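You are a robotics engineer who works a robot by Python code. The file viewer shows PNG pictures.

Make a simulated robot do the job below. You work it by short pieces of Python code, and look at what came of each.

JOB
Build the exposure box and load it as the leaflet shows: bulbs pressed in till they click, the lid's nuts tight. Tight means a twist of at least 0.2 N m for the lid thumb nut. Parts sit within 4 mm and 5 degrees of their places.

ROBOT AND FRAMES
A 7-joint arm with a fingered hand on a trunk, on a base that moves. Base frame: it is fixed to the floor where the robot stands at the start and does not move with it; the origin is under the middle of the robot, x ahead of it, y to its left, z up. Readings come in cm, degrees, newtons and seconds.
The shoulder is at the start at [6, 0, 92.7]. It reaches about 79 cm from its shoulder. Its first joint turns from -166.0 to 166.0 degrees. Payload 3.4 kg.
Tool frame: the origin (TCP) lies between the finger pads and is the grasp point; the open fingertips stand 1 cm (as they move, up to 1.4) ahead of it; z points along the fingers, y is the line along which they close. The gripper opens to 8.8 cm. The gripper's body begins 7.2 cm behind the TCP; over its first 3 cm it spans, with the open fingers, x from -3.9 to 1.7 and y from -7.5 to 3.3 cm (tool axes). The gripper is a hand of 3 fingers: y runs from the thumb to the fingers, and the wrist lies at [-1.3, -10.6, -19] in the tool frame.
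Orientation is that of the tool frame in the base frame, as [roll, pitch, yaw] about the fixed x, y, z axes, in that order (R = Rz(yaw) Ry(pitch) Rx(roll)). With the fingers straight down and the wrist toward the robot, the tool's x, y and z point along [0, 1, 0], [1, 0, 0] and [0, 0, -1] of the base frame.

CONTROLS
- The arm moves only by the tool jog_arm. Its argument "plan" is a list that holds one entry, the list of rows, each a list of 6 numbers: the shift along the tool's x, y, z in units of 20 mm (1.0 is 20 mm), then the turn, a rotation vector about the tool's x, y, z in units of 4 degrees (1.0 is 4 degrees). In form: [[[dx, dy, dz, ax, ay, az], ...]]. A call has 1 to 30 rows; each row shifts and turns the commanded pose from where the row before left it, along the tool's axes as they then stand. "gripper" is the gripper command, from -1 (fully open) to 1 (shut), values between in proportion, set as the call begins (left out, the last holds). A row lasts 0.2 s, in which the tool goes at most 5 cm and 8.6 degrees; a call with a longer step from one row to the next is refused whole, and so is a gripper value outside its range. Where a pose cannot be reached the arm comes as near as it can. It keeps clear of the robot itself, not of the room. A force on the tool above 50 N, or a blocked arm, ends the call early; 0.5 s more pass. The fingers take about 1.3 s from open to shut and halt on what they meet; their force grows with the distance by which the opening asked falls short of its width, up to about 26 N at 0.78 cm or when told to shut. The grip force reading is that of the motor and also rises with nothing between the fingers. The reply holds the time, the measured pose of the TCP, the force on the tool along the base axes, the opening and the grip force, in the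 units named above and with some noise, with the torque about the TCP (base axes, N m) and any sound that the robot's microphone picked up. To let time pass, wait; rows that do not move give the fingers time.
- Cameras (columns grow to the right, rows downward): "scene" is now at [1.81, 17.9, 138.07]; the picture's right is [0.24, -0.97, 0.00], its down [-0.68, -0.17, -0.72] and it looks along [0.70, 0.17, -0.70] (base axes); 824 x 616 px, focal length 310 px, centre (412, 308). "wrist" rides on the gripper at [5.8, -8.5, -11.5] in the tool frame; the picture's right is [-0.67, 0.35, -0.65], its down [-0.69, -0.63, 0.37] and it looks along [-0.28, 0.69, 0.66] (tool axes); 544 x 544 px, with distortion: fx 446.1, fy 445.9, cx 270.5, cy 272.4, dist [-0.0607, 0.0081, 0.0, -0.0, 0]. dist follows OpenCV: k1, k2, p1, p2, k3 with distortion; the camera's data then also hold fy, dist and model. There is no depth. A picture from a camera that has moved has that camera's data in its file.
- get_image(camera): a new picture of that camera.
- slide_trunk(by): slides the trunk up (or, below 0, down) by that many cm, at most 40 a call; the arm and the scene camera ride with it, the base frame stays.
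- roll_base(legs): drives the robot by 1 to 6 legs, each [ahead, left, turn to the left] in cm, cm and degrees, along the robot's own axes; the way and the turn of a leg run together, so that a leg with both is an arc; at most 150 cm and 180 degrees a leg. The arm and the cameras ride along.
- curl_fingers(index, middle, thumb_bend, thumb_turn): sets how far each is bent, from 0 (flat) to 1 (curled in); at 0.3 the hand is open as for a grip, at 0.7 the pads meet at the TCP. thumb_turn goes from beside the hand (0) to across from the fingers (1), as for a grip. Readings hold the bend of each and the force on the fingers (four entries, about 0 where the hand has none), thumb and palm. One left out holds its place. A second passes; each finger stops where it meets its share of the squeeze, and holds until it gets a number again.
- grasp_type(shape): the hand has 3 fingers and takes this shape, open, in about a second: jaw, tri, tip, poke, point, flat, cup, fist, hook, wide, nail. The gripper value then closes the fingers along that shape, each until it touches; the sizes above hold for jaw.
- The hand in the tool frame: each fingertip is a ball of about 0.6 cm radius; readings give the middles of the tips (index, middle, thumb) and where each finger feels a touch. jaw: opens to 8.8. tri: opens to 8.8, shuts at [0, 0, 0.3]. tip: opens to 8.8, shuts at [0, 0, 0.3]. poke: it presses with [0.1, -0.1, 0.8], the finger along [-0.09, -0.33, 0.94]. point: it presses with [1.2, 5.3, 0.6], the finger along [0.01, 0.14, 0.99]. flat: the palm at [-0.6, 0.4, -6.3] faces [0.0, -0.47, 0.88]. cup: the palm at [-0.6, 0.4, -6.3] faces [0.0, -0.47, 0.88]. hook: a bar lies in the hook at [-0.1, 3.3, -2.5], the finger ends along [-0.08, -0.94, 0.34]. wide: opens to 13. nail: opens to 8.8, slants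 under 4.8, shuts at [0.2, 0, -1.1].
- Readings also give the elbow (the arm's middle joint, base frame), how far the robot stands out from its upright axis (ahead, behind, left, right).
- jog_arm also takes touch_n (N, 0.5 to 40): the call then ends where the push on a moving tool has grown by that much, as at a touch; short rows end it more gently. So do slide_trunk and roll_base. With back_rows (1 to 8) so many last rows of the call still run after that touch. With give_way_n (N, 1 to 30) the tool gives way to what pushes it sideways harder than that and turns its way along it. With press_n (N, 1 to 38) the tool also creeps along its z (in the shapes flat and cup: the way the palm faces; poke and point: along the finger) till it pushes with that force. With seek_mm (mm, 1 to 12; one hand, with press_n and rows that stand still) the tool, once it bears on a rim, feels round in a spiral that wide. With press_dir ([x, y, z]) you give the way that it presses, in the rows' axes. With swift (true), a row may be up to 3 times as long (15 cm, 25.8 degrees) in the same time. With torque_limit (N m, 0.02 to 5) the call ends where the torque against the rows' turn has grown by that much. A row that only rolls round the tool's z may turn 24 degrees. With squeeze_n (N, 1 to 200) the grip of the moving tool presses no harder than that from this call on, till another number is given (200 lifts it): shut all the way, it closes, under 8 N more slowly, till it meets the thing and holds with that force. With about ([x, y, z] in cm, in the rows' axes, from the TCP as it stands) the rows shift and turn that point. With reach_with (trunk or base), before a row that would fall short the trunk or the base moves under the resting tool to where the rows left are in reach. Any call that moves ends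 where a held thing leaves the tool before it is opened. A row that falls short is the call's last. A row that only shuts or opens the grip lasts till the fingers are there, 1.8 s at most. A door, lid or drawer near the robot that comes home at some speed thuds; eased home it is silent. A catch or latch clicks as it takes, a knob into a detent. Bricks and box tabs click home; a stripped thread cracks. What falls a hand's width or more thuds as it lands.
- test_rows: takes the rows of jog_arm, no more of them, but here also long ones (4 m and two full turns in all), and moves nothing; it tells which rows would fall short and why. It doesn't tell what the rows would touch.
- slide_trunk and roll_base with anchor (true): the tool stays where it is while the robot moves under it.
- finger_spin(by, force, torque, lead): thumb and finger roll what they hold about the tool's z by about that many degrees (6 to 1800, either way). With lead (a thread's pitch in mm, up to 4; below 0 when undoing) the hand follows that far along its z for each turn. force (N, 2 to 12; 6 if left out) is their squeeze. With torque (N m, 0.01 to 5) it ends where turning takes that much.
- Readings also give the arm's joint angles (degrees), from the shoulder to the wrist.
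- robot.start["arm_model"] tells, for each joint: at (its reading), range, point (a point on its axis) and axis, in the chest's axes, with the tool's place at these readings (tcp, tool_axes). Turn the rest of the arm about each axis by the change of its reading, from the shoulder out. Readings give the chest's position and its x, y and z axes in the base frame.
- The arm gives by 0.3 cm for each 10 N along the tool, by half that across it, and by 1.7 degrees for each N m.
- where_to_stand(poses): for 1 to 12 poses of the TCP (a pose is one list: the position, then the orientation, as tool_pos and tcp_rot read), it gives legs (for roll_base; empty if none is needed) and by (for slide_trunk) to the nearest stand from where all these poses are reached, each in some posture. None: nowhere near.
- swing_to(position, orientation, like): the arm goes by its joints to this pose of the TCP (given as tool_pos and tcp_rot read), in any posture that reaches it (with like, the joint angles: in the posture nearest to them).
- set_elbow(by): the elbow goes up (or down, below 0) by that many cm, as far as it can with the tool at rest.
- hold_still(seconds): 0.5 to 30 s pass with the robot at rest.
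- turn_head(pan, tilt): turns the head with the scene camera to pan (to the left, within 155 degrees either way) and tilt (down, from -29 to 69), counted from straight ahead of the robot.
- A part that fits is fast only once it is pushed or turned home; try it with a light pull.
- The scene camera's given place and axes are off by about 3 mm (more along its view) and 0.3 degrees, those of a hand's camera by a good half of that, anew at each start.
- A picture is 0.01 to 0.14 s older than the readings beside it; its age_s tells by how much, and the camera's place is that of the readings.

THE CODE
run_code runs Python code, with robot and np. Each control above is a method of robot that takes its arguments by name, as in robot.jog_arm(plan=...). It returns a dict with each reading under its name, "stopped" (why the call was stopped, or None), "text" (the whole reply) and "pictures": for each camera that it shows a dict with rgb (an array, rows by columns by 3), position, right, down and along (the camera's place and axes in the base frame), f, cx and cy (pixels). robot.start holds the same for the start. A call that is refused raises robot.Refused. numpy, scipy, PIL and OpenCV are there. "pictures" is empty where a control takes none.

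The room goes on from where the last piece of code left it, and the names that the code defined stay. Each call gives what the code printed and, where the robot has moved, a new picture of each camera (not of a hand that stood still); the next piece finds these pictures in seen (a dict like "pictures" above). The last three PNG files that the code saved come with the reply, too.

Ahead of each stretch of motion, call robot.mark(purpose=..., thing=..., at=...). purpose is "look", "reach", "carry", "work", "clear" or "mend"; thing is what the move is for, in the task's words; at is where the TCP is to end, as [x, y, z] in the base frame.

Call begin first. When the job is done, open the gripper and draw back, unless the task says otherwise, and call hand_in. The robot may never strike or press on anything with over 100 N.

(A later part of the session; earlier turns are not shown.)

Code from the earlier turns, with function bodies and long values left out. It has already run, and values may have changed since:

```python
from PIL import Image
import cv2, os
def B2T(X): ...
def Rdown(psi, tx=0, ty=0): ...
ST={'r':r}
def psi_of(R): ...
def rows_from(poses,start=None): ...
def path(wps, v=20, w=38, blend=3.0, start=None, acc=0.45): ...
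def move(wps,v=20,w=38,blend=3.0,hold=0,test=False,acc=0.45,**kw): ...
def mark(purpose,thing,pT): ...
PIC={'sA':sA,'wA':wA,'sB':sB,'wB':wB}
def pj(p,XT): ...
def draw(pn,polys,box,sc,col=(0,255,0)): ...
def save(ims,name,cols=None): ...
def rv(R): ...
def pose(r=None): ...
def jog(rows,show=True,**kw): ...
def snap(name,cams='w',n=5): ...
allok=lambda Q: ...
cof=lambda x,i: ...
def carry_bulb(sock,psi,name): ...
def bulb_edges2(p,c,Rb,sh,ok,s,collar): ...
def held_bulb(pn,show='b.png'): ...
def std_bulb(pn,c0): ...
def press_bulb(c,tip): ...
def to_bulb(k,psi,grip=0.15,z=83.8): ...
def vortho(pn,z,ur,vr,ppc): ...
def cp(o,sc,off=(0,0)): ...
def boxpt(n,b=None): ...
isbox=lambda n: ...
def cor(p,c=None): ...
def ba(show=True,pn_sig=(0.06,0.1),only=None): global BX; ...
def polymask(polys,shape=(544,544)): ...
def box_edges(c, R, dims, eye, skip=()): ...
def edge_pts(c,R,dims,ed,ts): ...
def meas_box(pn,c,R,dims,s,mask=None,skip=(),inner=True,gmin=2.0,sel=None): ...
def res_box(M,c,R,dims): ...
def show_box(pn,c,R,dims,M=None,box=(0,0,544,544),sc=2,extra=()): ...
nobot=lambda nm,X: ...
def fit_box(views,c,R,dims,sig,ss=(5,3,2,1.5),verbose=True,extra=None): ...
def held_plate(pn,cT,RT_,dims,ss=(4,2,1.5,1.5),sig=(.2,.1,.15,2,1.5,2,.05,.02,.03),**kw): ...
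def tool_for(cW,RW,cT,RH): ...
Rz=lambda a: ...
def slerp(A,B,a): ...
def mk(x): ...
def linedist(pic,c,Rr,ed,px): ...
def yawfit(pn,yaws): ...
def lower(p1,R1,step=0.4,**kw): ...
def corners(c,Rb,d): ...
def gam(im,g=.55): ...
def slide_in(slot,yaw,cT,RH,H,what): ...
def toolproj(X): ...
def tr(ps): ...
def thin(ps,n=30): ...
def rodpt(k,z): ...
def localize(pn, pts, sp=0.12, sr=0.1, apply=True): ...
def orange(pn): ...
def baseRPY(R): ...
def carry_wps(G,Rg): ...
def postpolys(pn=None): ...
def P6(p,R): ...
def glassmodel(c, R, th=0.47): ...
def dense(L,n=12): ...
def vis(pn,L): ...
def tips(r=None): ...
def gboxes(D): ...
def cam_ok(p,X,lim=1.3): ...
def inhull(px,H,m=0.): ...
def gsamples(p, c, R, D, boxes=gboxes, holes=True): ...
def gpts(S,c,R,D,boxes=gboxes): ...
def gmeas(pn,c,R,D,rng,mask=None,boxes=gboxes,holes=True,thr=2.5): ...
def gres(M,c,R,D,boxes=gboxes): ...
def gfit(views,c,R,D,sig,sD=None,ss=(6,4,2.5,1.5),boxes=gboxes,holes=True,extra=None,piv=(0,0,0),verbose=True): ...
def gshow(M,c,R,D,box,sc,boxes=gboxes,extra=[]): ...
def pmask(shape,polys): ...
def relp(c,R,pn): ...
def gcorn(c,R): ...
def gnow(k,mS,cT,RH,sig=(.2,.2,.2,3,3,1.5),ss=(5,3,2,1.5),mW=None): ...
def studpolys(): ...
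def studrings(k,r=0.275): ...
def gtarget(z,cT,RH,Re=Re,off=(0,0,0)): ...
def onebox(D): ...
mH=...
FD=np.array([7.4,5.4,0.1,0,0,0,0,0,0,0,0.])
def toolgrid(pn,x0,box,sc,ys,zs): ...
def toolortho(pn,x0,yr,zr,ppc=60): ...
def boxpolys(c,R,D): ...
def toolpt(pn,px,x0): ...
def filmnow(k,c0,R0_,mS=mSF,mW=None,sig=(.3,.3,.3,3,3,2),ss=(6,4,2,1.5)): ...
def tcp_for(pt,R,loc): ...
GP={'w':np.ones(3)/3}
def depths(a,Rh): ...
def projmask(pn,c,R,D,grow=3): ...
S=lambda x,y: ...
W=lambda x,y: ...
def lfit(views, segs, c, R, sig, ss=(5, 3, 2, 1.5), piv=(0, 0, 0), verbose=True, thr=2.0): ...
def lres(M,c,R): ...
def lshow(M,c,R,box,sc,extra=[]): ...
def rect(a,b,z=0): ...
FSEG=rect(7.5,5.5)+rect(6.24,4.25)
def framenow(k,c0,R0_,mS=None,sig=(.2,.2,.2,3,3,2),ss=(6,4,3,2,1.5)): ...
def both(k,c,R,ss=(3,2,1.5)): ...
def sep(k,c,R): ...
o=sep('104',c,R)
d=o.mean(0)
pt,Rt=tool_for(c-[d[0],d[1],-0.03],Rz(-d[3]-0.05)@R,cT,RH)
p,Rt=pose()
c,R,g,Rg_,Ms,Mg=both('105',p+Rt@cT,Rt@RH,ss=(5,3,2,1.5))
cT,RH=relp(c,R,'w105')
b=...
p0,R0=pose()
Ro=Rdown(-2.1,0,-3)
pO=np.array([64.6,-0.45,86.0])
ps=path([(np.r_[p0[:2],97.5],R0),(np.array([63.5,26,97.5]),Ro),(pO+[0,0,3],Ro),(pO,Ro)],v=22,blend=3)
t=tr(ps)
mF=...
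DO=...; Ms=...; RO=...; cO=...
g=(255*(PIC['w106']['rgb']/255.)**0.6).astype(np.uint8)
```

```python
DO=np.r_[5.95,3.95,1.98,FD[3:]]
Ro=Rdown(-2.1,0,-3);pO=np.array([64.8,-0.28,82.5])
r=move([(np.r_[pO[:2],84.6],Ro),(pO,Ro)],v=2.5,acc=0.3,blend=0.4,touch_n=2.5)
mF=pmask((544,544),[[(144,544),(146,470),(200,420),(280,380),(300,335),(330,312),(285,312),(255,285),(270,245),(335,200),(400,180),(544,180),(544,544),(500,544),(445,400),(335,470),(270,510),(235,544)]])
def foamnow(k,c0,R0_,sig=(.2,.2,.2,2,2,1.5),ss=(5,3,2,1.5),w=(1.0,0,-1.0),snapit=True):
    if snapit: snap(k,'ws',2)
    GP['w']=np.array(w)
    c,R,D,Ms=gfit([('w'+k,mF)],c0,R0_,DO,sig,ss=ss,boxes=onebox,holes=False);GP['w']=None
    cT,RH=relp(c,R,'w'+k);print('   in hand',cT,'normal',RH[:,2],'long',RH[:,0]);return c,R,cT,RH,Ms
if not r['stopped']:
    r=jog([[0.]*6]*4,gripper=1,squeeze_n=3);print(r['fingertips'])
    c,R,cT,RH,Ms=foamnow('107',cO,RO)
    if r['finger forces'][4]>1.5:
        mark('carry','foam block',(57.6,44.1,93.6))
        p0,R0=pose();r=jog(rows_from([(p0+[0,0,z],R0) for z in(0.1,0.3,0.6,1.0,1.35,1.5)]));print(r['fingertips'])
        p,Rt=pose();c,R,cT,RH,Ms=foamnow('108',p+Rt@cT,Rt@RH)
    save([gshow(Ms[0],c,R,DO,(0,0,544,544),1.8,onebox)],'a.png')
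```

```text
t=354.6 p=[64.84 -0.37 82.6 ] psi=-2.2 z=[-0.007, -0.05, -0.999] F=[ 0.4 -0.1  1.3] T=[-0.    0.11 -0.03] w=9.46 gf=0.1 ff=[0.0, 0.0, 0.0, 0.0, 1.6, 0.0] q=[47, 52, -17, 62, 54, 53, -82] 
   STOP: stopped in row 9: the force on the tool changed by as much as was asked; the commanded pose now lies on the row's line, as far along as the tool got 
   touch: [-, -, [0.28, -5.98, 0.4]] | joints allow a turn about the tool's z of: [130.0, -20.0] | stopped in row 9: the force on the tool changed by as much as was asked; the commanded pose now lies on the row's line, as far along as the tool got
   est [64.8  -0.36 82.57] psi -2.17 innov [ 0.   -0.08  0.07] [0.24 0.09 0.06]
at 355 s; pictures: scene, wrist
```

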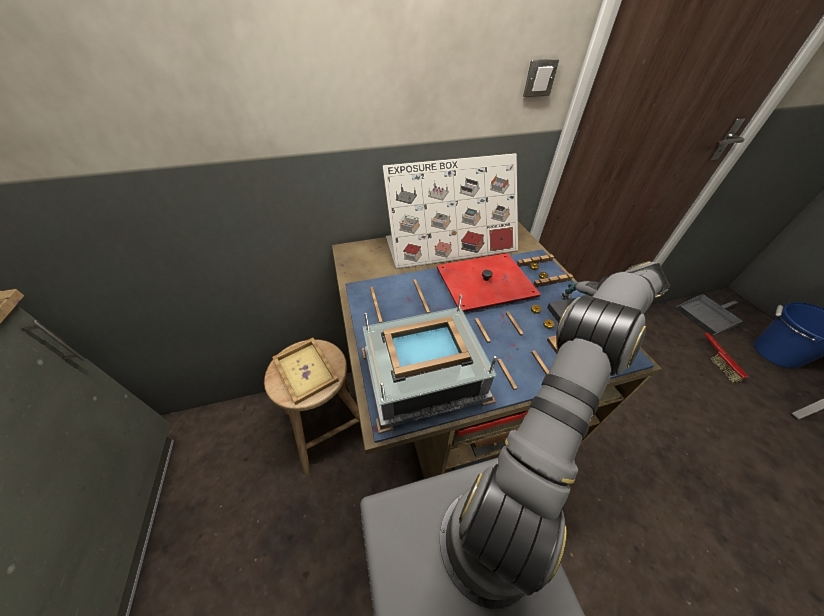

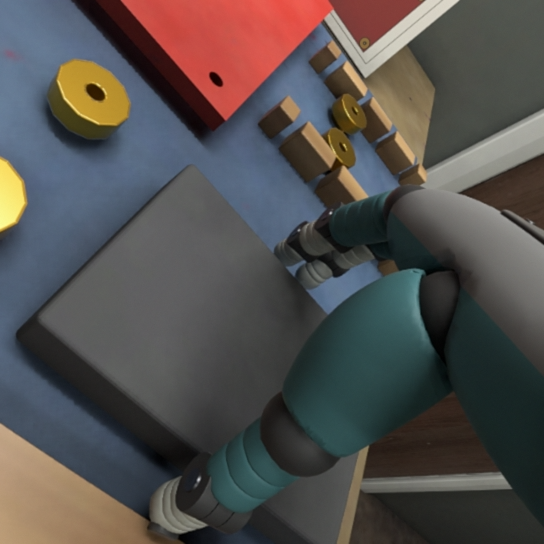

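```python
import inspect
print(ST['r']['text'])
print(pose())
```

```text
time: 354.6
tool_pos: [62.7, 16.53, 82.6]
tcp_rot: [-179.7, 2.9, 102.9]
contact_force: [0.4, 0.0, 1.3]
ft_torque: [-0.03, 0.11, -0.03]
grip_width: 9.46
gripper_force: 0.1
shape: wide
bend: [0.29, 0.28, 0.38, 0.97]
finger forces: [0.0, 0.0, 0.0, 0.0, 1.6, 0.0]
fingertips: [[0.5, 5.27, 0.11], [-0.94, 5.32, 0.25], [0.01, -5.45, -0.07]]
touch: [-, -, [0.28, -5.98, 0.4]]
joint angles: [46.9, 52.1, -16.7, 62.0, 53.6, 52.8, -82.3]
elbow: [31.73, 35.75, 110.56]
joints allow a turn about the tool's z of: [130.0, -20.0]
trunk travel left (down, up): [-44.3, 14.7]
robot x, y, heading: [7.09, 47.1, 14.7]
stands out: [52.2, 26.7, 28.0, 47.9]
chest position: [7.4, 47.02, 97.01]
chest axes: [[0.967, 0.2549, 0.0003], [-0.2549, 0.967, 0.0002], [-0.0002, -0.0002, 1.0]]
head pan, tilt: [-15.0, 46.0]
stopped in row 9: the force on the tool changed by as much as was asked; the commanded pose now lies on the row's line, as far along as the tool got
(array([64.8 , -0.36, 82.57]), array([[ 0.04,  1.  , -0.01],
       [ 1.  , -0.04, -0.05],
       [-0.05, -0.  , -1.  ]]))
at 355 s; pictures: none, as the robot has not moved
```

```python
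mark('reach','foam block',(64.8,-0.36,82.65))
r=jog([[0,0,-0.04,0,0,0]]+[[0]*6]*4,gripper=1,squeeze_n=3)
print(r['text'])
c,R,cT,RH,Ms=foamnow('107',cO,RO)
```

```text
t=356.4 p=[64.8  -0.3  82.67] psi=-2.1 z=[-0.002, -0.051, -0.999] F=[ 0.2 -0.1 -0.7] T=[-0.01 -0.02 -0.03] w=7.70 gf=2.8 ff=[2.3, 1.9, 0.1, 0.0, 4.1, 0.1] q=[47, 52, -17, 62, 54, 53, -82]  
   mean force: [-0.15, -0.05, -0.35] | touch: [[0.64, 3.95, -0.42], [-1.0, 3.91, 0.33], [0.15, -4.11, -0.39]] | joints allow a turn about the tool's z of: [130.0, -20.0]
   est [64.79 -0.33 82.67] psi -2.13 innov [-0.03  0.03  0.05] [-0.27 -0.02 -0.06]
time: 356.4
tool_pos: [62.64, 16.59, 82.67]
tcp_rot: [180.0, 2.9, 103.0]
contact_force: [0.2, -0.1, -0.7]
mean force: [-0.15, -0.05, -0.35]
ft_torque: [0.0, -0.02, -0.03]
grip_width: 7.7
gripper_force: 2.8
shape: wide
bend: [0.34, 0.35, 0.36, 0.98]
finger forces: [2.3, 1.9, 0.1, 0.0, 4.1, 0.1]
fingertips: [[0.5, 4.43, 0.34], [-0.9, 4.33, 0.44], [-0.05, -4.54, 0.12]]
touch: [[0.64, 3.95, -0.42], [-1.0, 3.91, 0.33], [0.15, -4.11, -0.39]]
joint angles: [47.0, 51.9, -16.7, 62.2, 53.7, 52.8, -82.5]
elbow: [31.67, 35.51, 110.38]
joints allow a turn about the tool's z of: [130.0, -20.0]
trunk travel left (down, up): [-44.3, 14.7]
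robot x, y, heading: [7.09, 47.1, 14.7]
stands out: [51.9, 26.7, 28.0, 47.9]
chest position: [7.4, 47.01, 97.02]
chest axes: [[0.967, 0.2549, 0.0002], [-0.2549, 0.967, 0.0003], [-0.0002, -0.0003, 1.0]]
head pan, tilt: [-15.0, 46.0]
c [64.7  -0.42 82.96] rot [ 0.43  0.27 87.74] res [('w107', 190, 0.06)] sd [0.01 0.03 0.13 1.42 0.35 0.12] 
   in hand [-0.1  -0.08 -0.28] normal [-0.05  0.01 -1.  ] long [ 1.    0.   -0.05]
at 356 s; pictures: scene, wrist
```

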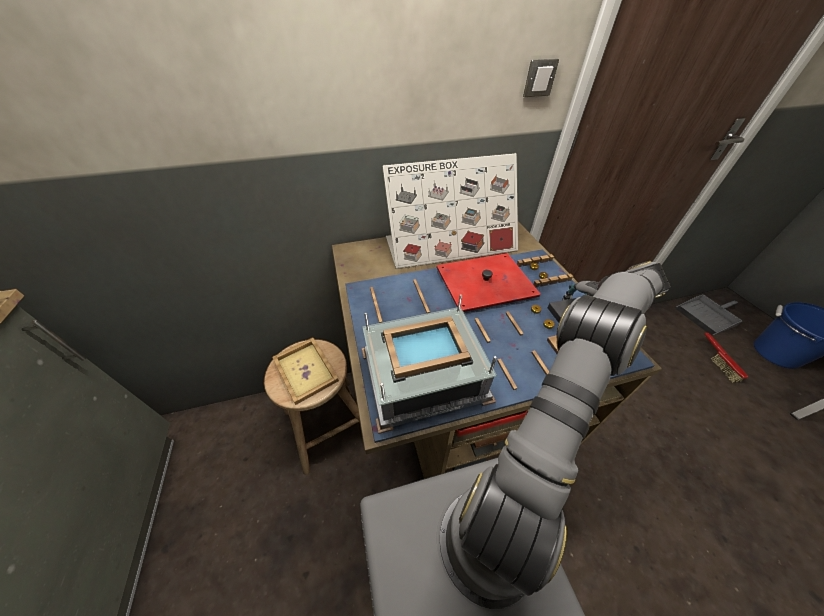

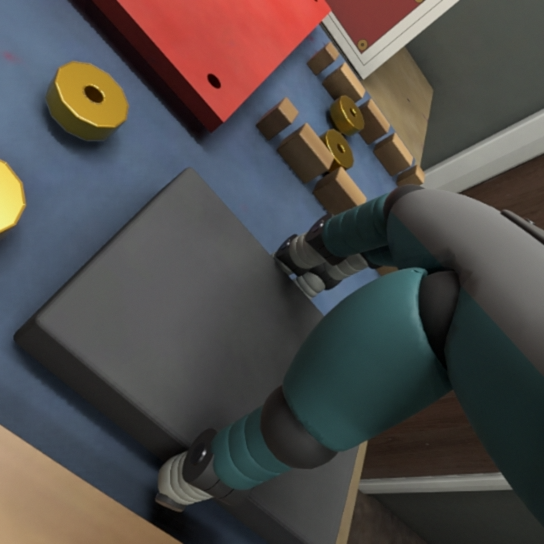

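```python
mark('carry','foam block',(64.8,-0.3,87.5))
p0,R0=pose()
r=jog(rows_from([(p0+[0,0,h],R0) for h in np.cumsum([0.1,0.3,0.6,1.0,1.35,1.2,0.5])]))
p,Rt=pose()
c,R,cT2,RH2,Ms=foamnow('108',p+Rt@cT,Rt@RH)
print(r['touch'],r['fingertips'])
```

```text
t=358.3 p=[64.72 -0.4  87.66] psi=-2.1 z=[-0.002, -0.051, -0.999] F=[ 0.   0.  -0.5] T=[-0.01 -0.03  0.04] w=7.70 gf=3.5 ff=[2.3, 1.8, 0.0, 0.0, 4.1, 0.0] q=[47, 49, -18, 58, 51, 58, -77]  
   touch: [[0.64, 3.85, -0.44], [-0.9, 3.95, 0.31], [0.07, -4.07, -0.52]] | joints allow a turn about the tool's z of: [120.0, -20.0]
   est [64.77 -0.39 87.72] psi -2.13 innov [-0.07 -0.15 -0.02] [-0.07  0.05 -0.  ]
c [64.68 -0.47 88.  ] rot [ 0.76  0.07 87.72] res [('w108', 184, 0.06)] sd [0.02 0.04 0.13 1.42 0.41 0.13] 
   in hand [-0.1  -0.08 -0.28] normal [-0.06  0.01 -1.  ] long [ 1.    0.   -0.06]
[[0.64, 3.85, -0.44], [-0.9, 3.95, 0.31], [0.07, -4.07, -0.52]] [[0.5, 4.43, 0.34], [-0.9, 4.33, 0.44], [-0.05, -4.54, 0.12]]
at 358 s; pictures: scene, wrist
```

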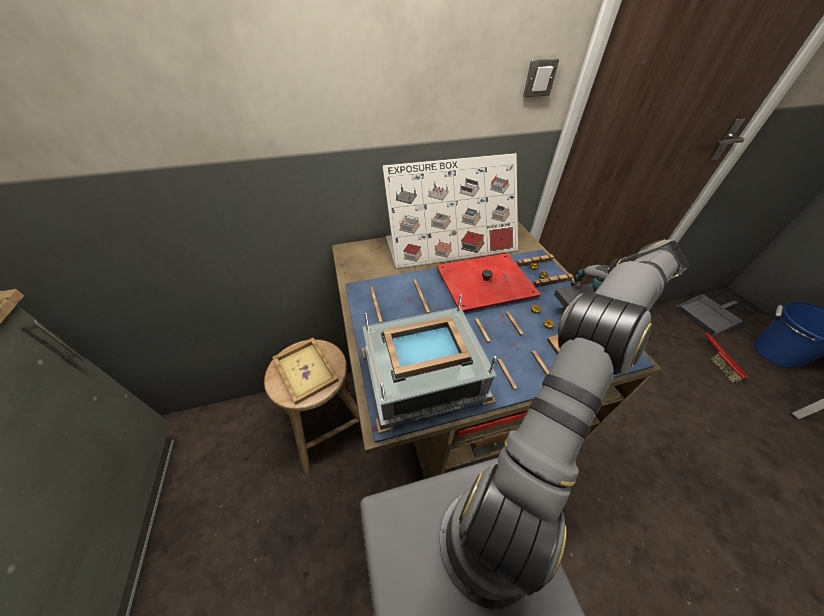

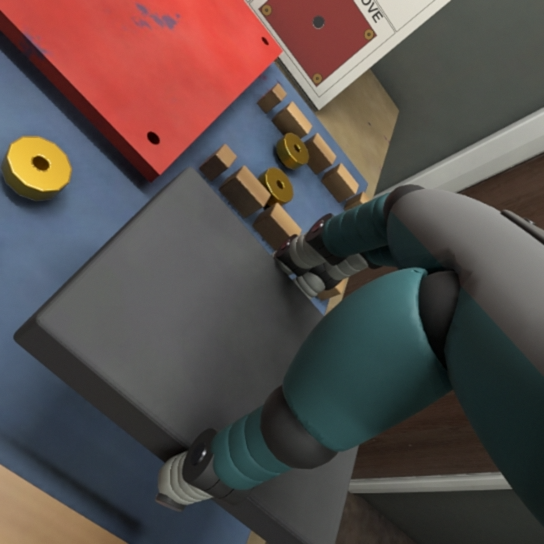

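```python
cTf,RHf=cT2,RH2
pt,Rt=tool_for((57.6,44.1,95.3),Rz(89.8),cTf,RHf);print(pt,psi_of(Rt),Rt[:,2])
p0,R0=pose()
wps=[(np.array([63.5,4,93.5]),R0),(np.array([59,22,98.2]),Rt),(np.array([pt[0],41.5,98.2]),Rt),(pt,Rt)]
ps=path(wps,11,30,4,acc=0.7);print(len(ps),tr(ps[:30]))
print(robot.test_rows(plan=[rows_from(ps[3::4]+[ps[-1]])])['text'])
```

```text
[57.68 44.19 95.02] -0.04722656519547994 [ 0.01 -0.06 -1.  ]
27 every row is in reach
every row is in reach
fingertips at the last pose, as now bent (base frame): [[48.4, 59.4, 94.6], [48.7, 58.0, 94.6], [39.7, 56.5, 94.7]]
at 358 s; pictures: scene, wrist
```

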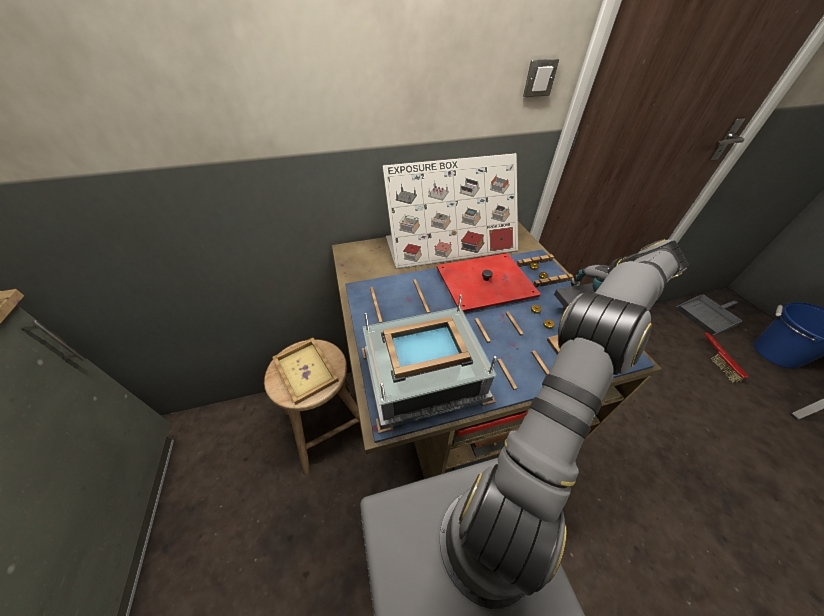

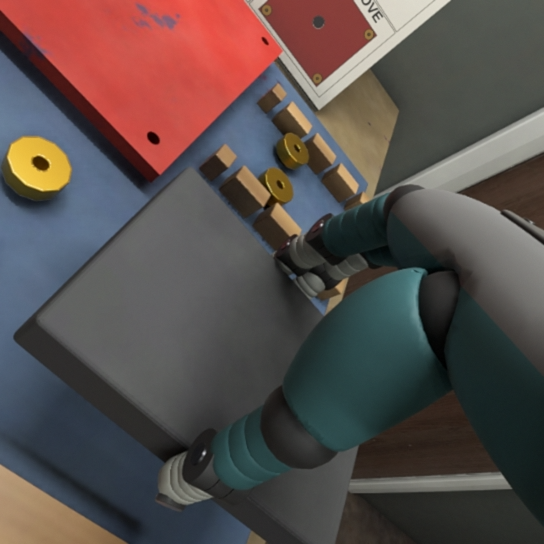

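```python
mark('carry','foam block',pt)
r=jog(rows_from(ps))
p,Rt=pose()
c,R,cT2,RH2,Ms=foamnow('109',p+Rt@cTf,Rt@RHf)
print(r['touch'],r['fingertips'])
print(FSEG)
```

```text
t=364.4 p=[57.72 44.29 94.95] psi=-0.2 z=[0.005, -0.059, -0.998] F=[ 1.1 -0.7  0.1] T=[ 0.03 -0.02  0.01] w=7.69 gf=3.0 ff=[2.7, 1.8, 0.1, 0.0, 4.5, 0.1] q=[23, -29, 20, 138, 15, 33, -13]  
   touch: [[0.57, 3.87, -0.36], [-0.85, 3.83, 0.3], [0.02, -4.18, -0.41]] | joints allow a turn about the tool's z of: [10.0, -180.0]
   est [57.64 44.24 94.98] psi -0.14 innov [-0.06  0.08 -0.05] [ 0.15 -0.03  0.14]
c [57.49 44.09 95.41] rot [-0.13 -0.65 90.1 ] res [('w109', 138, 0.1)] sd [0.01 0.02 0.02 0.48 0.34 0.14] 
   in hand [-0.17 -0.14 -0.42] normal [-0.06 -0.   -1.  ] long [ 1.   -0.   -0.06]
[[0.57, 3.87, -0.36], [-0.85, 3.83, 0.3], [0.02, -4.18, -0.41]] [[0.5, 4.43, 0.34], [-0.89, 4.35, 0.31], [-0.05, -4.54, 0.12]]
[((7.5, 5.5, 0), (7.5, -5.5, 0)), ((7.5, -5.5, 0), (-7.5, -5.5, 0)), ((-7.5, -5.5, 0), (-7.5, 5.5, 0)), ((-7.5, 5.5, 0), (7.5, 5.5, 0)), ((6.24, 4.25, 0), (6.24, -4.25, 0)), ((6.24, -4.25, 0), (-6.24, -4.25, 0)), ((-6.24, -4.25, 0), (-6.24, 4.25, 0)), ((-6.24, 4.25, 0), (6.24, 4.25, 0))]
at 364 s; pictures: scene, wrist
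```

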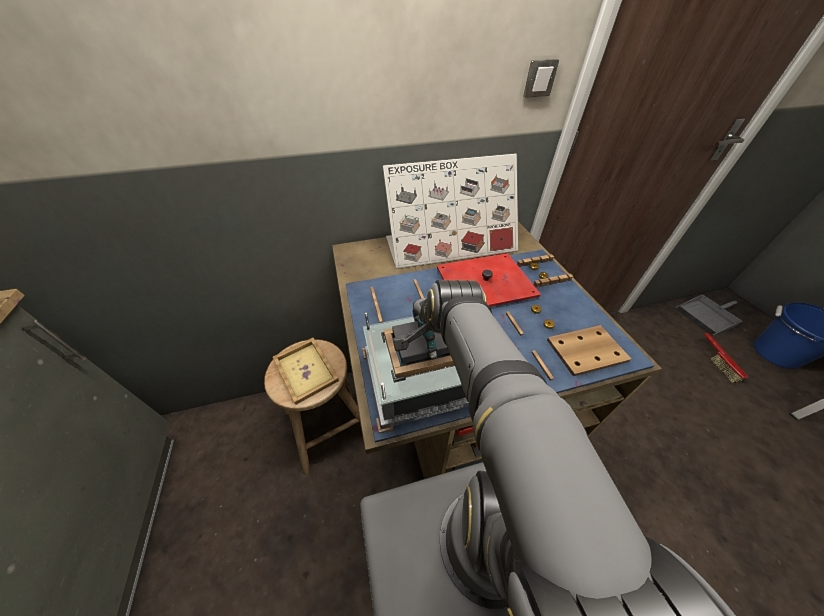

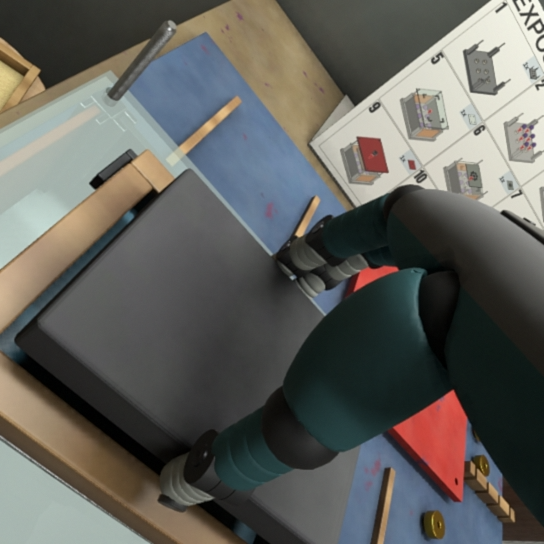

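```python
import cv2
mfo=projmask('w109',c,R,(6.1,4.1,2.0)) if False else None
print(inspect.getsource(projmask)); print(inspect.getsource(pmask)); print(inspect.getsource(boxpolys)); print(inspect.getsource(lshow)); print(DO)
a=gshow(Ms[0],c,R,DO,np.array([0,0,544,544]),1.8,onebox)
def rectp(c,R,a,b,z=0): return [c+R@np.array(x) for x in [(a,b,z),(a,-b,z),(-a,-b,z),(-a,b,z),(a,b,z)]]
cFr=np.array([57.6,44.1,92.65]);RFr=Rz(89.8)
b=draw('w109',[dense(rectp(cFr,RFr,7.5,5.5)),dense(rectp(cFr,RFr,6.24,4.25))],np.array([0,0,544,544]),1.8)
save([a,b],'a.png')
```

```text
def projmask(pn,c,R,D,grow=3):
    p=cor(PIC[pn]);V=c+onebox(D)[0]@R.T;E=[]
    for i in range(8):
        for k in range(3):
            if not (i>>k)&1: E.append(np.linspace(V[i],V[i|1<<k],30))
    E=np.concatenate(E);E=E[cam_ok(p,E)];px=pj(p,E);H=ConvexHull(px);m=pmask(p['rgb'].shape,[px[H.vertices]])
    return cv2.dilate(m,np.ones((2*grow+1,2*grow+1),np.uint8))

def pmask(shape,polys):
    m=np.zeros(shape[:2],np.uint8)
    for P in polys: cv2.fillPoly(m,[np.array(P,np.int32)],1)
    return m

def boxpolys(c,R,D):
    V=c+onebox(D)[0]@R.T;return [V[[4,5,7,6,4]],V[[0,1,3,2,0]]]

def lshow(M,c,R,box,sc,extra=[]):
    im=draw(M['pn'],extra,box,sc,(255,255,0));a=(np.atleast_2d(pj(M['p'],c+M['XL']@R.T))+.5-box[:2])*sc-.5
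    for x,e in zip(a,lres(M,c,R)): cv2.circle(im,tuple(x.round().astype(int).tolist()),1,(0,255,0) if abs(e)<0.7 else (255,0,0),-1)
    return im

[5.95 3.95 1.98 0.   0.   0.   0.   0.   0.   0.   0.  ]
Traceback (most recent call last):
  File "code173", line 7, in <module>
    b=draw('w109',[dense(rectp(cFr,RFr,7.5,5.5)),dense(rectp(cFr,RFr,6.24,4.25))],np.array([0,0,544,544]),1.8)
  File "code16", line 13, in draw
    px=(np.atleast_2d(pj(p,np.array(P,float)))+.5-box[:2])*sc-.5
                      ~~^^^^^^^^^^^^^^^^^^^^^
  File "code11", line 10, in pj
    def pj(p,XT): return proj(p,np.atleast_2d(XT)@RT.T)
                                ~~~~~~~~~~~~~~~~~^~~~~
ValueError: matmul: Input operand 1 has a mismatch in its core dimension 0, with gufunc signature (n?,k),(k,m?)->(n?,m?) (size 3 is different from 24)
at 364 s; pictures: none, as the robot has not moved
```

```python
def rectp(c,R,a,b,z=0,n=20):
    V=[c+R@np.array(x) for x in [(a,b,z),(a,-b,z),(-a,-b,z),(-a,b,z),(a,b,z)]]
    return [np.linspace(V[i],V[i+1],n) for i in range(4)]
def vispolys(pn,Ps):
    p=cor(PIC[pn]);out=[]
    for P in Ps:
        P=np.array(P);P=P[cam_ok(p,P)]
        if len(P)>1: out.append(P)
    return out
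cFo,RFo=c,R
mfo=projmask('w109',cFo,RFo,DO,4)
c2,R2,M2=lfit([('w109',mF|mfo)],FSEG,cFr,RFr,(.2,.2,.05,.2,.2,.7),ss=(4,3,2,1.5))
b=lshow(M2[0],c2,R2,np.array([0,0,544,544]),1.8,vispolys('w109',rectp(cFr,RFr,7.5,5.5)+rectp(cFr,RFr,6.24,4.25)))
save([a,b],'a.png')
```

```text
c [57.63 44.13 92.68] yaw 89.60 n [-0.0, -0.0, 1.0] res [('w109', 251, 0.25)] sd [0.   0.01 0.03 0.17 0.18 0.09]
at 364 s; pictures: a.png
```

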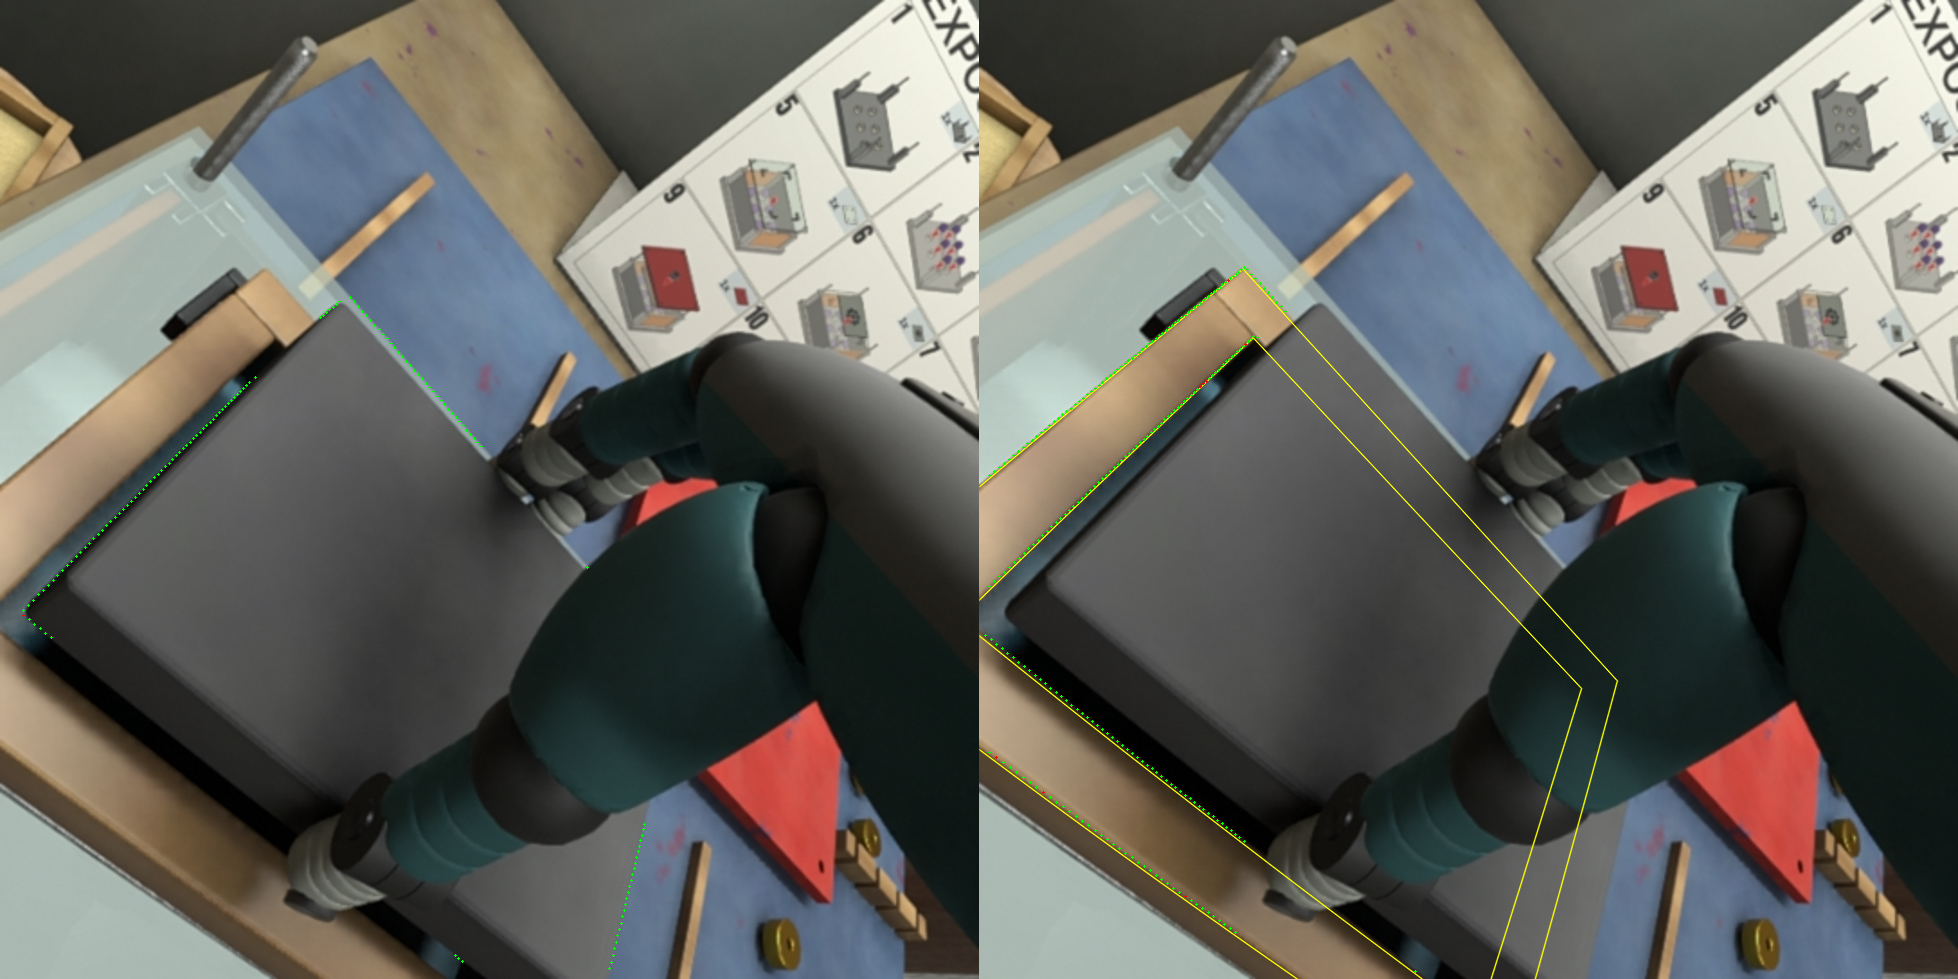

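```python
p,Rt=pose();print('foam now',p+Rt@cTf,rv(Rt@RHf))
pt,Rt2=tool_for((57.63,44.12,94.9),Rz(89.7),cTf,RHf);print(pt,psi_of(Rt2))
mark('carry','foam block',pt-[0,0,1.0])
ps=[(pt,Rt2)]+[(pt-[0,0,h],Rt2) for h in (0.3,0.55,0.75,0.9,1.05,1.2)]
r=jog(rows_from(ps),touch_n=1.5)
print(r['text'])
snap('110','ws',2)
```

```text
foam now [57.56 44.15 95.27] [ 0.06  0.09 89.7 ]
[57.71 44.21 94.62] -0.1472265651954676
t=366.5 p=[57.74 44.2  93.73] psi=-0.2 z=[0.007, -0.059, -0.998] F=[ 0.  -0.6  0.6] T=[-0.01 -0.01 -0.01] w=7.68 gf=3.5 ff=[2.7, 2.3, 0.1, 0.0, 4.5, 0.0] q=[22, -28, 20, 139, 15, 30, -13] 
   STOP: stopped in row 7: the force on the tool changed by as much as was asked; the commanded pose now lies on the row's line, as far along as the tool got 
   touch: [[0.57, 3.99, -0.32], [-0.9, 4.05, 0.4], [0.06, -4.09, -0.39]] | joints allow a turn about the tool's z of: [10.0, -180.0] | stopped in row 7: the force on the tool changed by as much as was asked; the commanded pose now lies on the row's line, as far along as the tool got
   est [57.74 44.21 93.71] psi -0.22 innov [0.03 0.01 0.29] [ 0.06 -0.09  0.07]
time: 366.5
tool_pos: [44.23, 57.72, 93.73]
tcp_rot: [179.6, 3.4, 104.9]
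contact_force: [0.2, -0.6, 0.6]
ft_torque: [-0.01, -0.01, -0.01]
grip_width: 7.68
gripper_force: 3.5
shape: wide
bend: [0.34, 0.36, 0.36, 0.98]
finger forces: [2.7, 2.3, 0.1, 0.0, 4.5, 0.0]
fingertips: [[0.5, 4.43, 0.34], [-0.89, 4.35, 0.31], [-0.05, -4.54, 0.12]]
touch: [[0.57, 3.99, -0.32], [-0.9, 4.05, 0.4], [0.06, -4.09, -0.39]]
joint angles: [22.5, -27.6, 20.1, 139.3, 15.1, 29.8, -13.3]
elbow: [4.16, 51.12, 121.58]
joints allow a turn about the tool's z of: [10.0, -180.0]
trunk travel left (down, up): [-44.3, 14.7]
robot x, y, heading: [7.09, 47.1, 14.7]
stands out: [44.5, 26.7, 28.0, 27.4]
chest position: [7.33, 47.08, 97.01]
chest axes: [[0.967, 0.2549, 0.0008], [-0.2549, 0.967, -0.0006], [-0.0009, 0.0004, 1.0]]
head pan, tilt: [-15.0, 46.0]
stopped in row 7: the force on the tool changed by as much as was asked; the commanded pose now lies on the row's line, as far along as the tool got
at 366 s; pictures: scene, wrist
```

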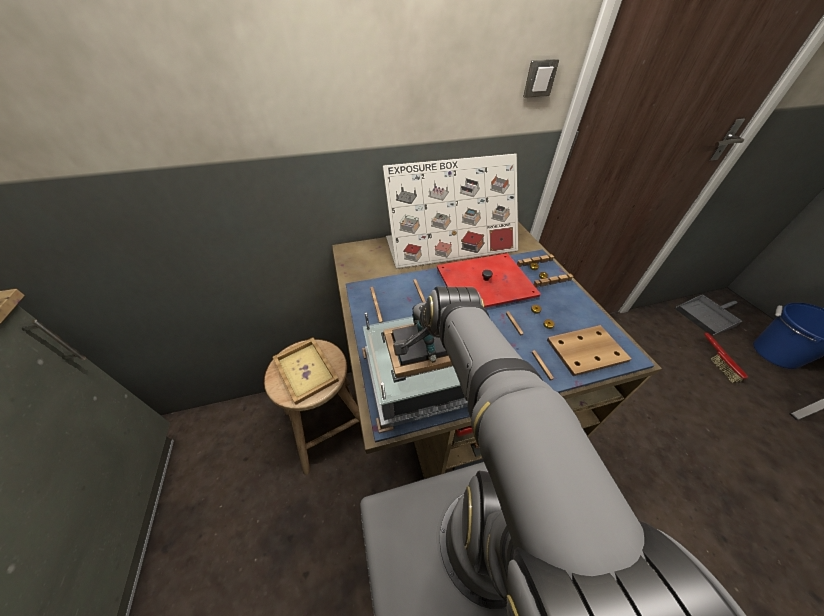

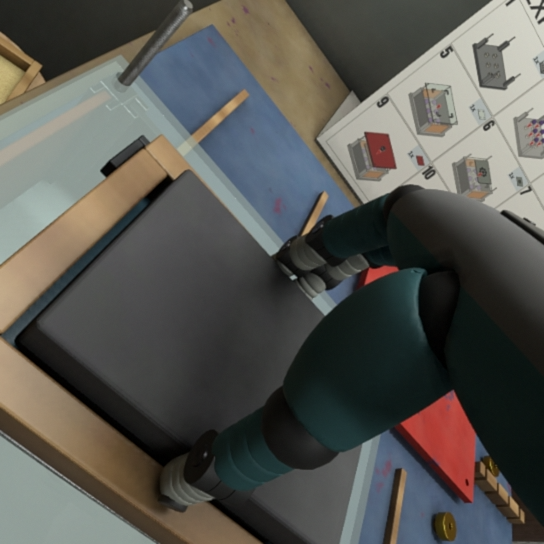

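```python
p,Rt=pose()
mark('clear','foam block',p+[0,0,4])
r=jog(rows_from([(p+[0,0,h],Rt) for h in (0.08,0.12,0.2,0.8,2.0,3.3,4.0)]),gripper=-0.36)
snap('111','ws',3)
GP['w']=None
c,R,D,Ms=gfit([('w111',mF)],np.array([57.63,44.12,92.8]),Rz(89.7),DO,(.2,.2,.3,2,2,1.5),ss=(5,3,2,1.5),boxes=onebox,holes=False)
a=gshow(Ms[0],c,R,DO,np.array([0,0,544,544]),1.8,onebox)
save([a,np.array(Image.fromarray(PIC['w111']['rgb']).resize((979,979),Image.BICUBIC))],'a.png')
```

```text
t=369.2 p=[57.67 44.2  97.86] psi=-0.2 z=[0.005, -0.059, -0.998] F=[-0.2 -0.6 -0.4] T=[ 0.01 -0.   -0.03] w=8.28 gf=0.2 ff=[0.0, 0.1, 0.0, 0.0, 0.1, 0.0] q=[23, -30, 18, 133, 14, 38, -13]  
   joints allow a turn about the tool's z of: [10.0, -180.0]
   est [57.69 44.16 97.76] psi -0.20 innov [-0.11 -0.09  0.11] [-0.01  0.04 -0.04]
c [57.82 44.2  92.82] rot [ 0.07  0.23 89.88] res [('w111', 188, 0.07)] sd [0.02 0.02 0.13 1.77 0.38 0.21]
at 369 s; pictures: scene, wrist, a.png
```

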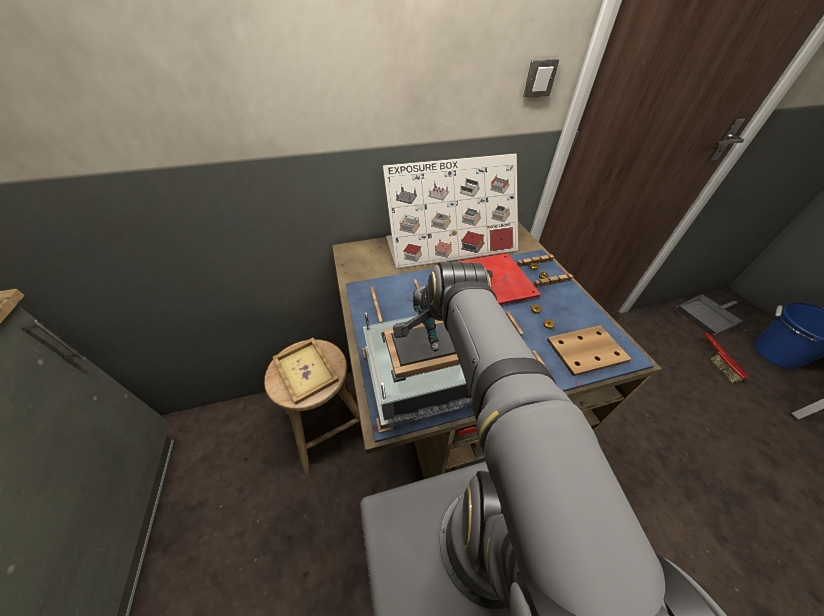

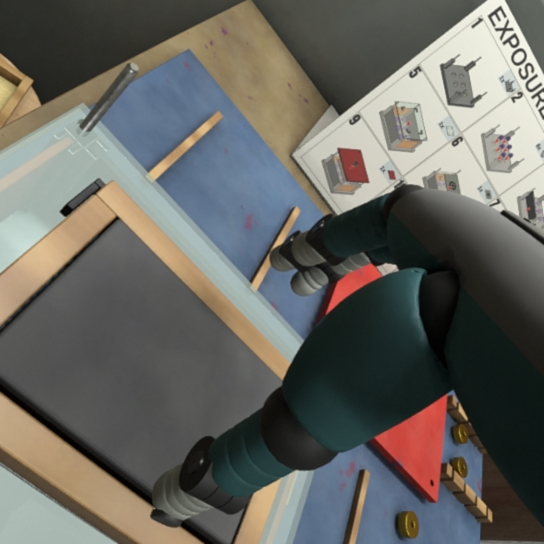

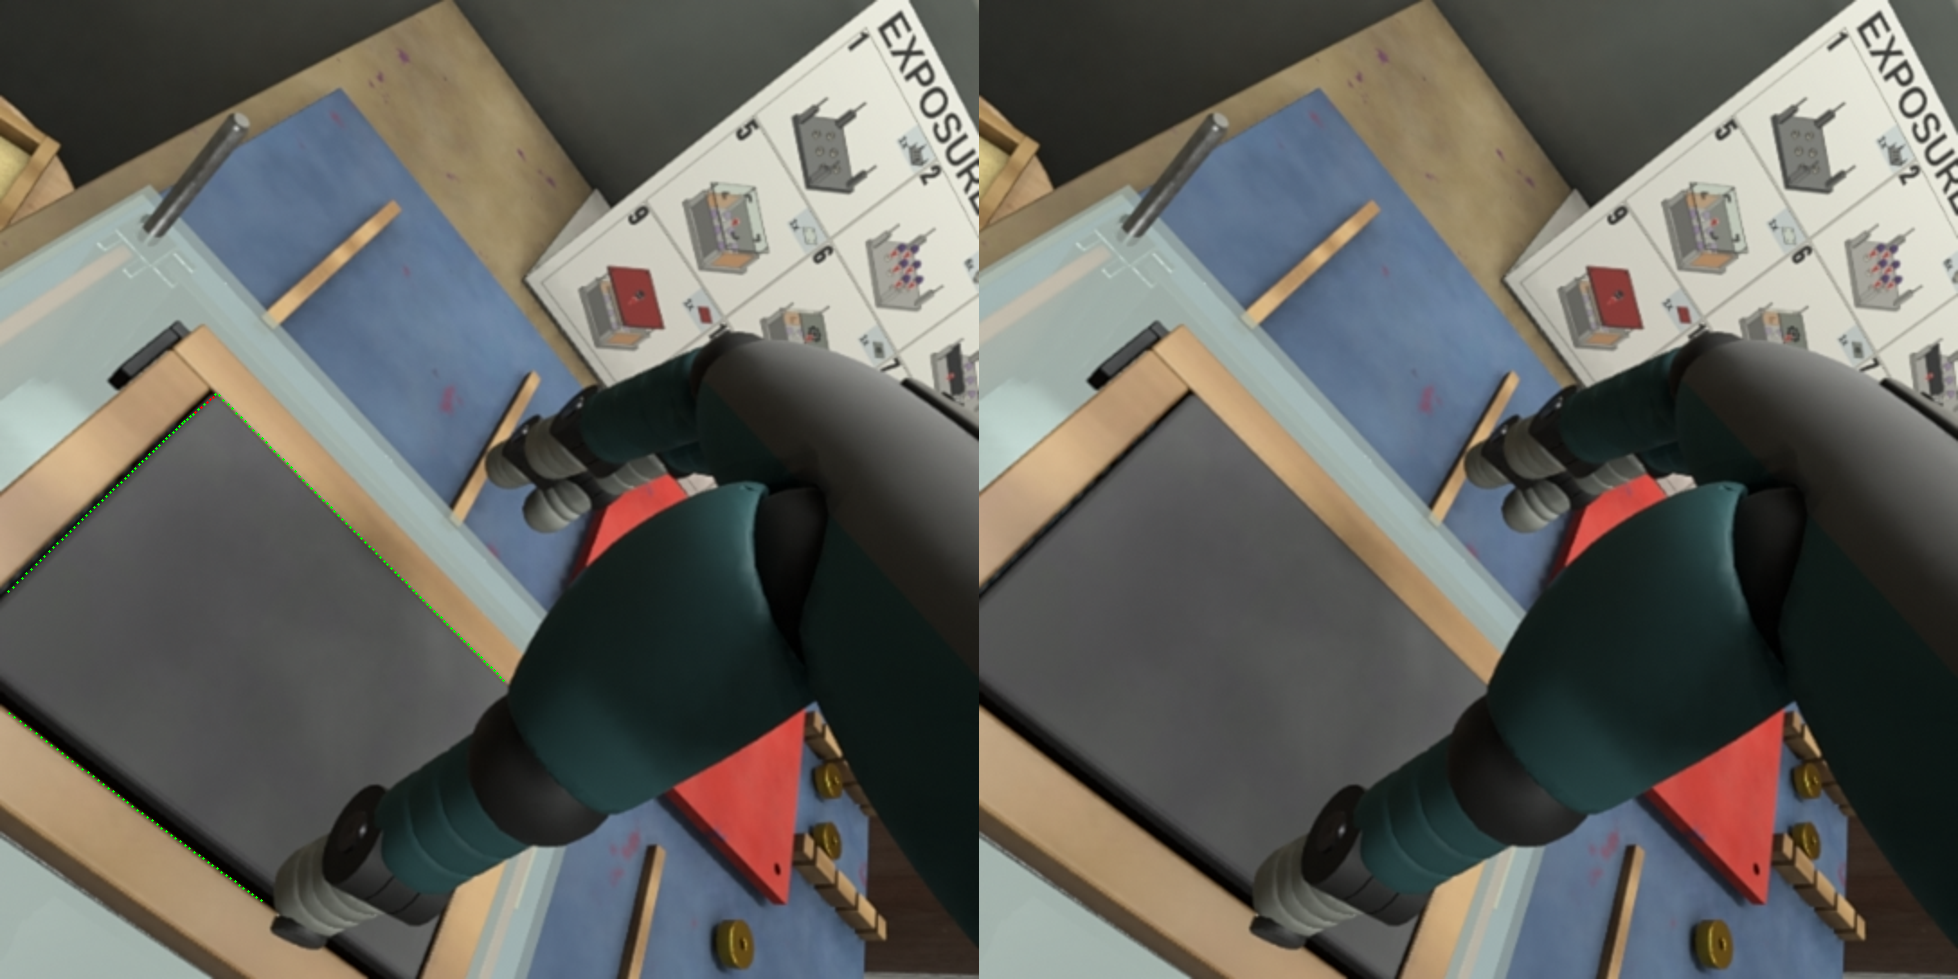

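```python
kn=np.array([82.89,17.47,84.0])
items=[]
for k in PIC:
    if k[0]!='w': continue
    try:
        p=cor(PIC[k])
    except Exception as e: continue
    if not cam_ok(p,kn[None])[0]: continue
    px=np.atleast_2d(pj(p,kn))[0]
    if 20<px[0]<524 and 20<px[1]<524:
        d=np.linalg.norm(B2T(p['position'])-kn)
        col=p['rgb'][int(px[1])-30:int(px[1])+30,int(px[0])-30:int(px[0])+30].reshape(-1,3).astype(float)
        red=((col[:,0]>1.6*col[:,1])&(col[:,0]>90)).mean() if len(col) else 0
        items.append((k,px.round(),round(d,1),round(red,2)))
for i in items: print(i)
```

```text
('wA', array([293., 117.]), np.float64(84.5), np.float64(0.8))
('wB', array([421., 308.]), np.float64(90.7), np.float64(0.0))
('w1', array([381., 301.]), np.float64(62.6), np.float64(0.11))
('w2', array([226., 127.]), np.float64(44.9), np.float64(0.76))
('w5', array([505., 301.]), np.float64(51.8), np.float64(0.0))
('w6', array([524., 298.]), np.float64(51.4), np.float64(0.0))
('w7', array([520., 298.]), np.float64(51.5), np.float64(0.0))
('w15', array([482., 322.]), np.float64(43.6), np.float64(0.0))
('w17', array([334.,  41.]), np.float64(46.1), np.float64(0.64))
('w18', array([344.,  27.]), np.float64(45.6), 0)
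('w22', array([499., 480.]), np.float64(48.3), np.float64(0.44))
('w23', array([499., 480.]), np.float64(48.3), np.float64(0.42))
('w24', array([489., 484.]), np.float64(49.0), np.float64(0.36))
('w25', array([489., 485.]), np.float64(49.0), np.float64(0.24))
('w26', array([523., 441.]), np.float64(45.8), np.float64(0.0))
('w30', array([488., 322.]), np.float64(59.8), np.float64(0.0))
('w31', array([517., 318.]), np.float64(56.9), np.float64(0.0))
('w46', array([429., 423.]), np.float64(38.6), np.float64(0.41))
('w55', array([433., 452.]), np.float64(38.0), np.float64(0.57))
('w61', array([350., 157.]), np.float64(29.6), np.float64(0.47))
('w62', array([395., 126.]), np.float64(28.2), np.float64(0.34))
('w63', array([373., 138.]), np.float64(28.7), np.float64(0.43))
('w64', array([373., 138.]), np.float64(28.7), np.float64(0.43))
('w65', array([375., 137.]), np.float64(28.7), np.float64(0.41))
('w66', array([357., 151.]), np.float64(28.9), np.float64(0.44))
('w67', array([403., 132.]), np.float64(28.3), np.float64(0.34))
('w68', array([397., 136.]), np.float64(28.5), np.float64(0.38))
('w69', array([382., 146.]), np.float64(28.9), np.float64(0.42))
('w70', array([382., 146.]), np.float64(28.9), np.float64(0.42))
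('w71', array([366., 157.]), np.float64(29.3), np.float64(0.45))
('w72', array([358., 169.]), np.float64(27.5), np.float64(0.3))
('w73', array([379., 153.]), np.float64(29.1), np.float64(0.42))
('w74', array([410., 132.]), np.float64(28.5), np.float64(0.33))
('w75', array([402., 137.]), np.float64(28.6), np.float64(0.36))
('w76', array([398., 140.]), np.float64(28.6), np.float64(0.38))
('w77', array([397., 140.]), np.float64(28.6), np.float64(0.35))
('w78', array([402., 137.]), np.float64(28.6), np.float64(0.36))
('w79', array([404., 135.]), np.float64(28.5), np.float64(0.36))
('w80', array([403., 136.]), np.float64(28.6), np.float64(0.36))
('w81', array([404., 139.]), np.float64(28.7), np.float64(0.35))
('w82', array([405., 138.]), np.float64(28.6), np.float64(0.34))
('w83', array([385., 148.]), np.float64(29.0), np.float64(0.39))
('w84', array([385., 148.]), np.float64(29.0), np.float64(0.38))
('w85', array([341., 170.]), np.float64(30.2), np.float64(0.45))
('w86', array([450., 349.]), np.float64(51.2), np.float64(0.0))
('w87', array([455., 349.]), np.float64(51.0), np.float64(0.0))
('w88', array([455., 349.]), np.float64(51.0), np.float64(0.0))
('w89', array([398., 143.]), np.float64(42.7), np.float64(0.64))
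('w90', array([438., 119.]), np.float64(41.4), np.float64(0.56))
('w91', array([417., 130.]), np.float64(41.8), np.float64(0.57))
('w92', array([415., 132.]), np.float64(42.0), np.float64(0.59))
('w93', array([439., 117.]), np.float64(42.5), np.float64(0.55))
('w94', array([440., 119.]), np.float64(42.9), np.float64(0.54))
('w95', array([433., 123.]), np.float64(43.0), np.float64(0.57))
('w96', array([408., 137.]), np.float64(43.5), np.float64(0.61))
('w97', array([332., 182.]), np.float64(45.8), np.float64(0.76))
('w98', array([332., 182.]), np.float64(45.8), np.float64(0.77))
('w99', array([416., 104.]), np.float64(36.2), np.float64(0.58))
('w100', array([437.,  92.]), np.float64(35.7), np.float64(0.52))
('w101', array([418., 105.]), np.float64(36.2), np.float64(0.57))
('w102', array([476., 369.]), np.float64(48.0), np.float64(0.03))
('w103', array([504., 385.]), np.float64(47.2), np.float64(0.0))
('w104', array([497., 376.]), np.float64(47.4), np.float64(0.0))
('w105', array([505., 363.]), np.float64(47.0), np.float64(0.0))
('w109', array([426., 356.]), np.float64(52.4), np.float64(0.0))
('w110', array([436., 354.]), np.float64(51.8), np.float64(0.0))
('w111', array([403., 361.]), np.float64(53.6), np.float64(0.0))
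at 369 s; pictures: none, as the robot has not moved
```

```python
def cring(c,r,n=40,R=np.eye(3)):
    a=np.linspace(0,2*np.pi,n+1);return np.array(c)+np.c_[r*np.cos(a),r*np.sin(a),0*a]@R.T
def crop(pn,X,half,sc,polys=[],col=(0,255,0)):
    px=np.atleast_2d(pj(cor(PIC[pn]),np.array(X,float)))[0].round().astype(int)
    return draw(pn,polys,np.array([px[0]-half,px[1]-half,px[0]+half,px[1]+half]),sc,col)
ks=['w61','w62','w72','w99','w89','w2','w46','w55']
ims=[crop(k,kn,40,6) for k in ks]
save(ims,'a.png',4)
```

```text
at 369 s; pictures: a.png
```

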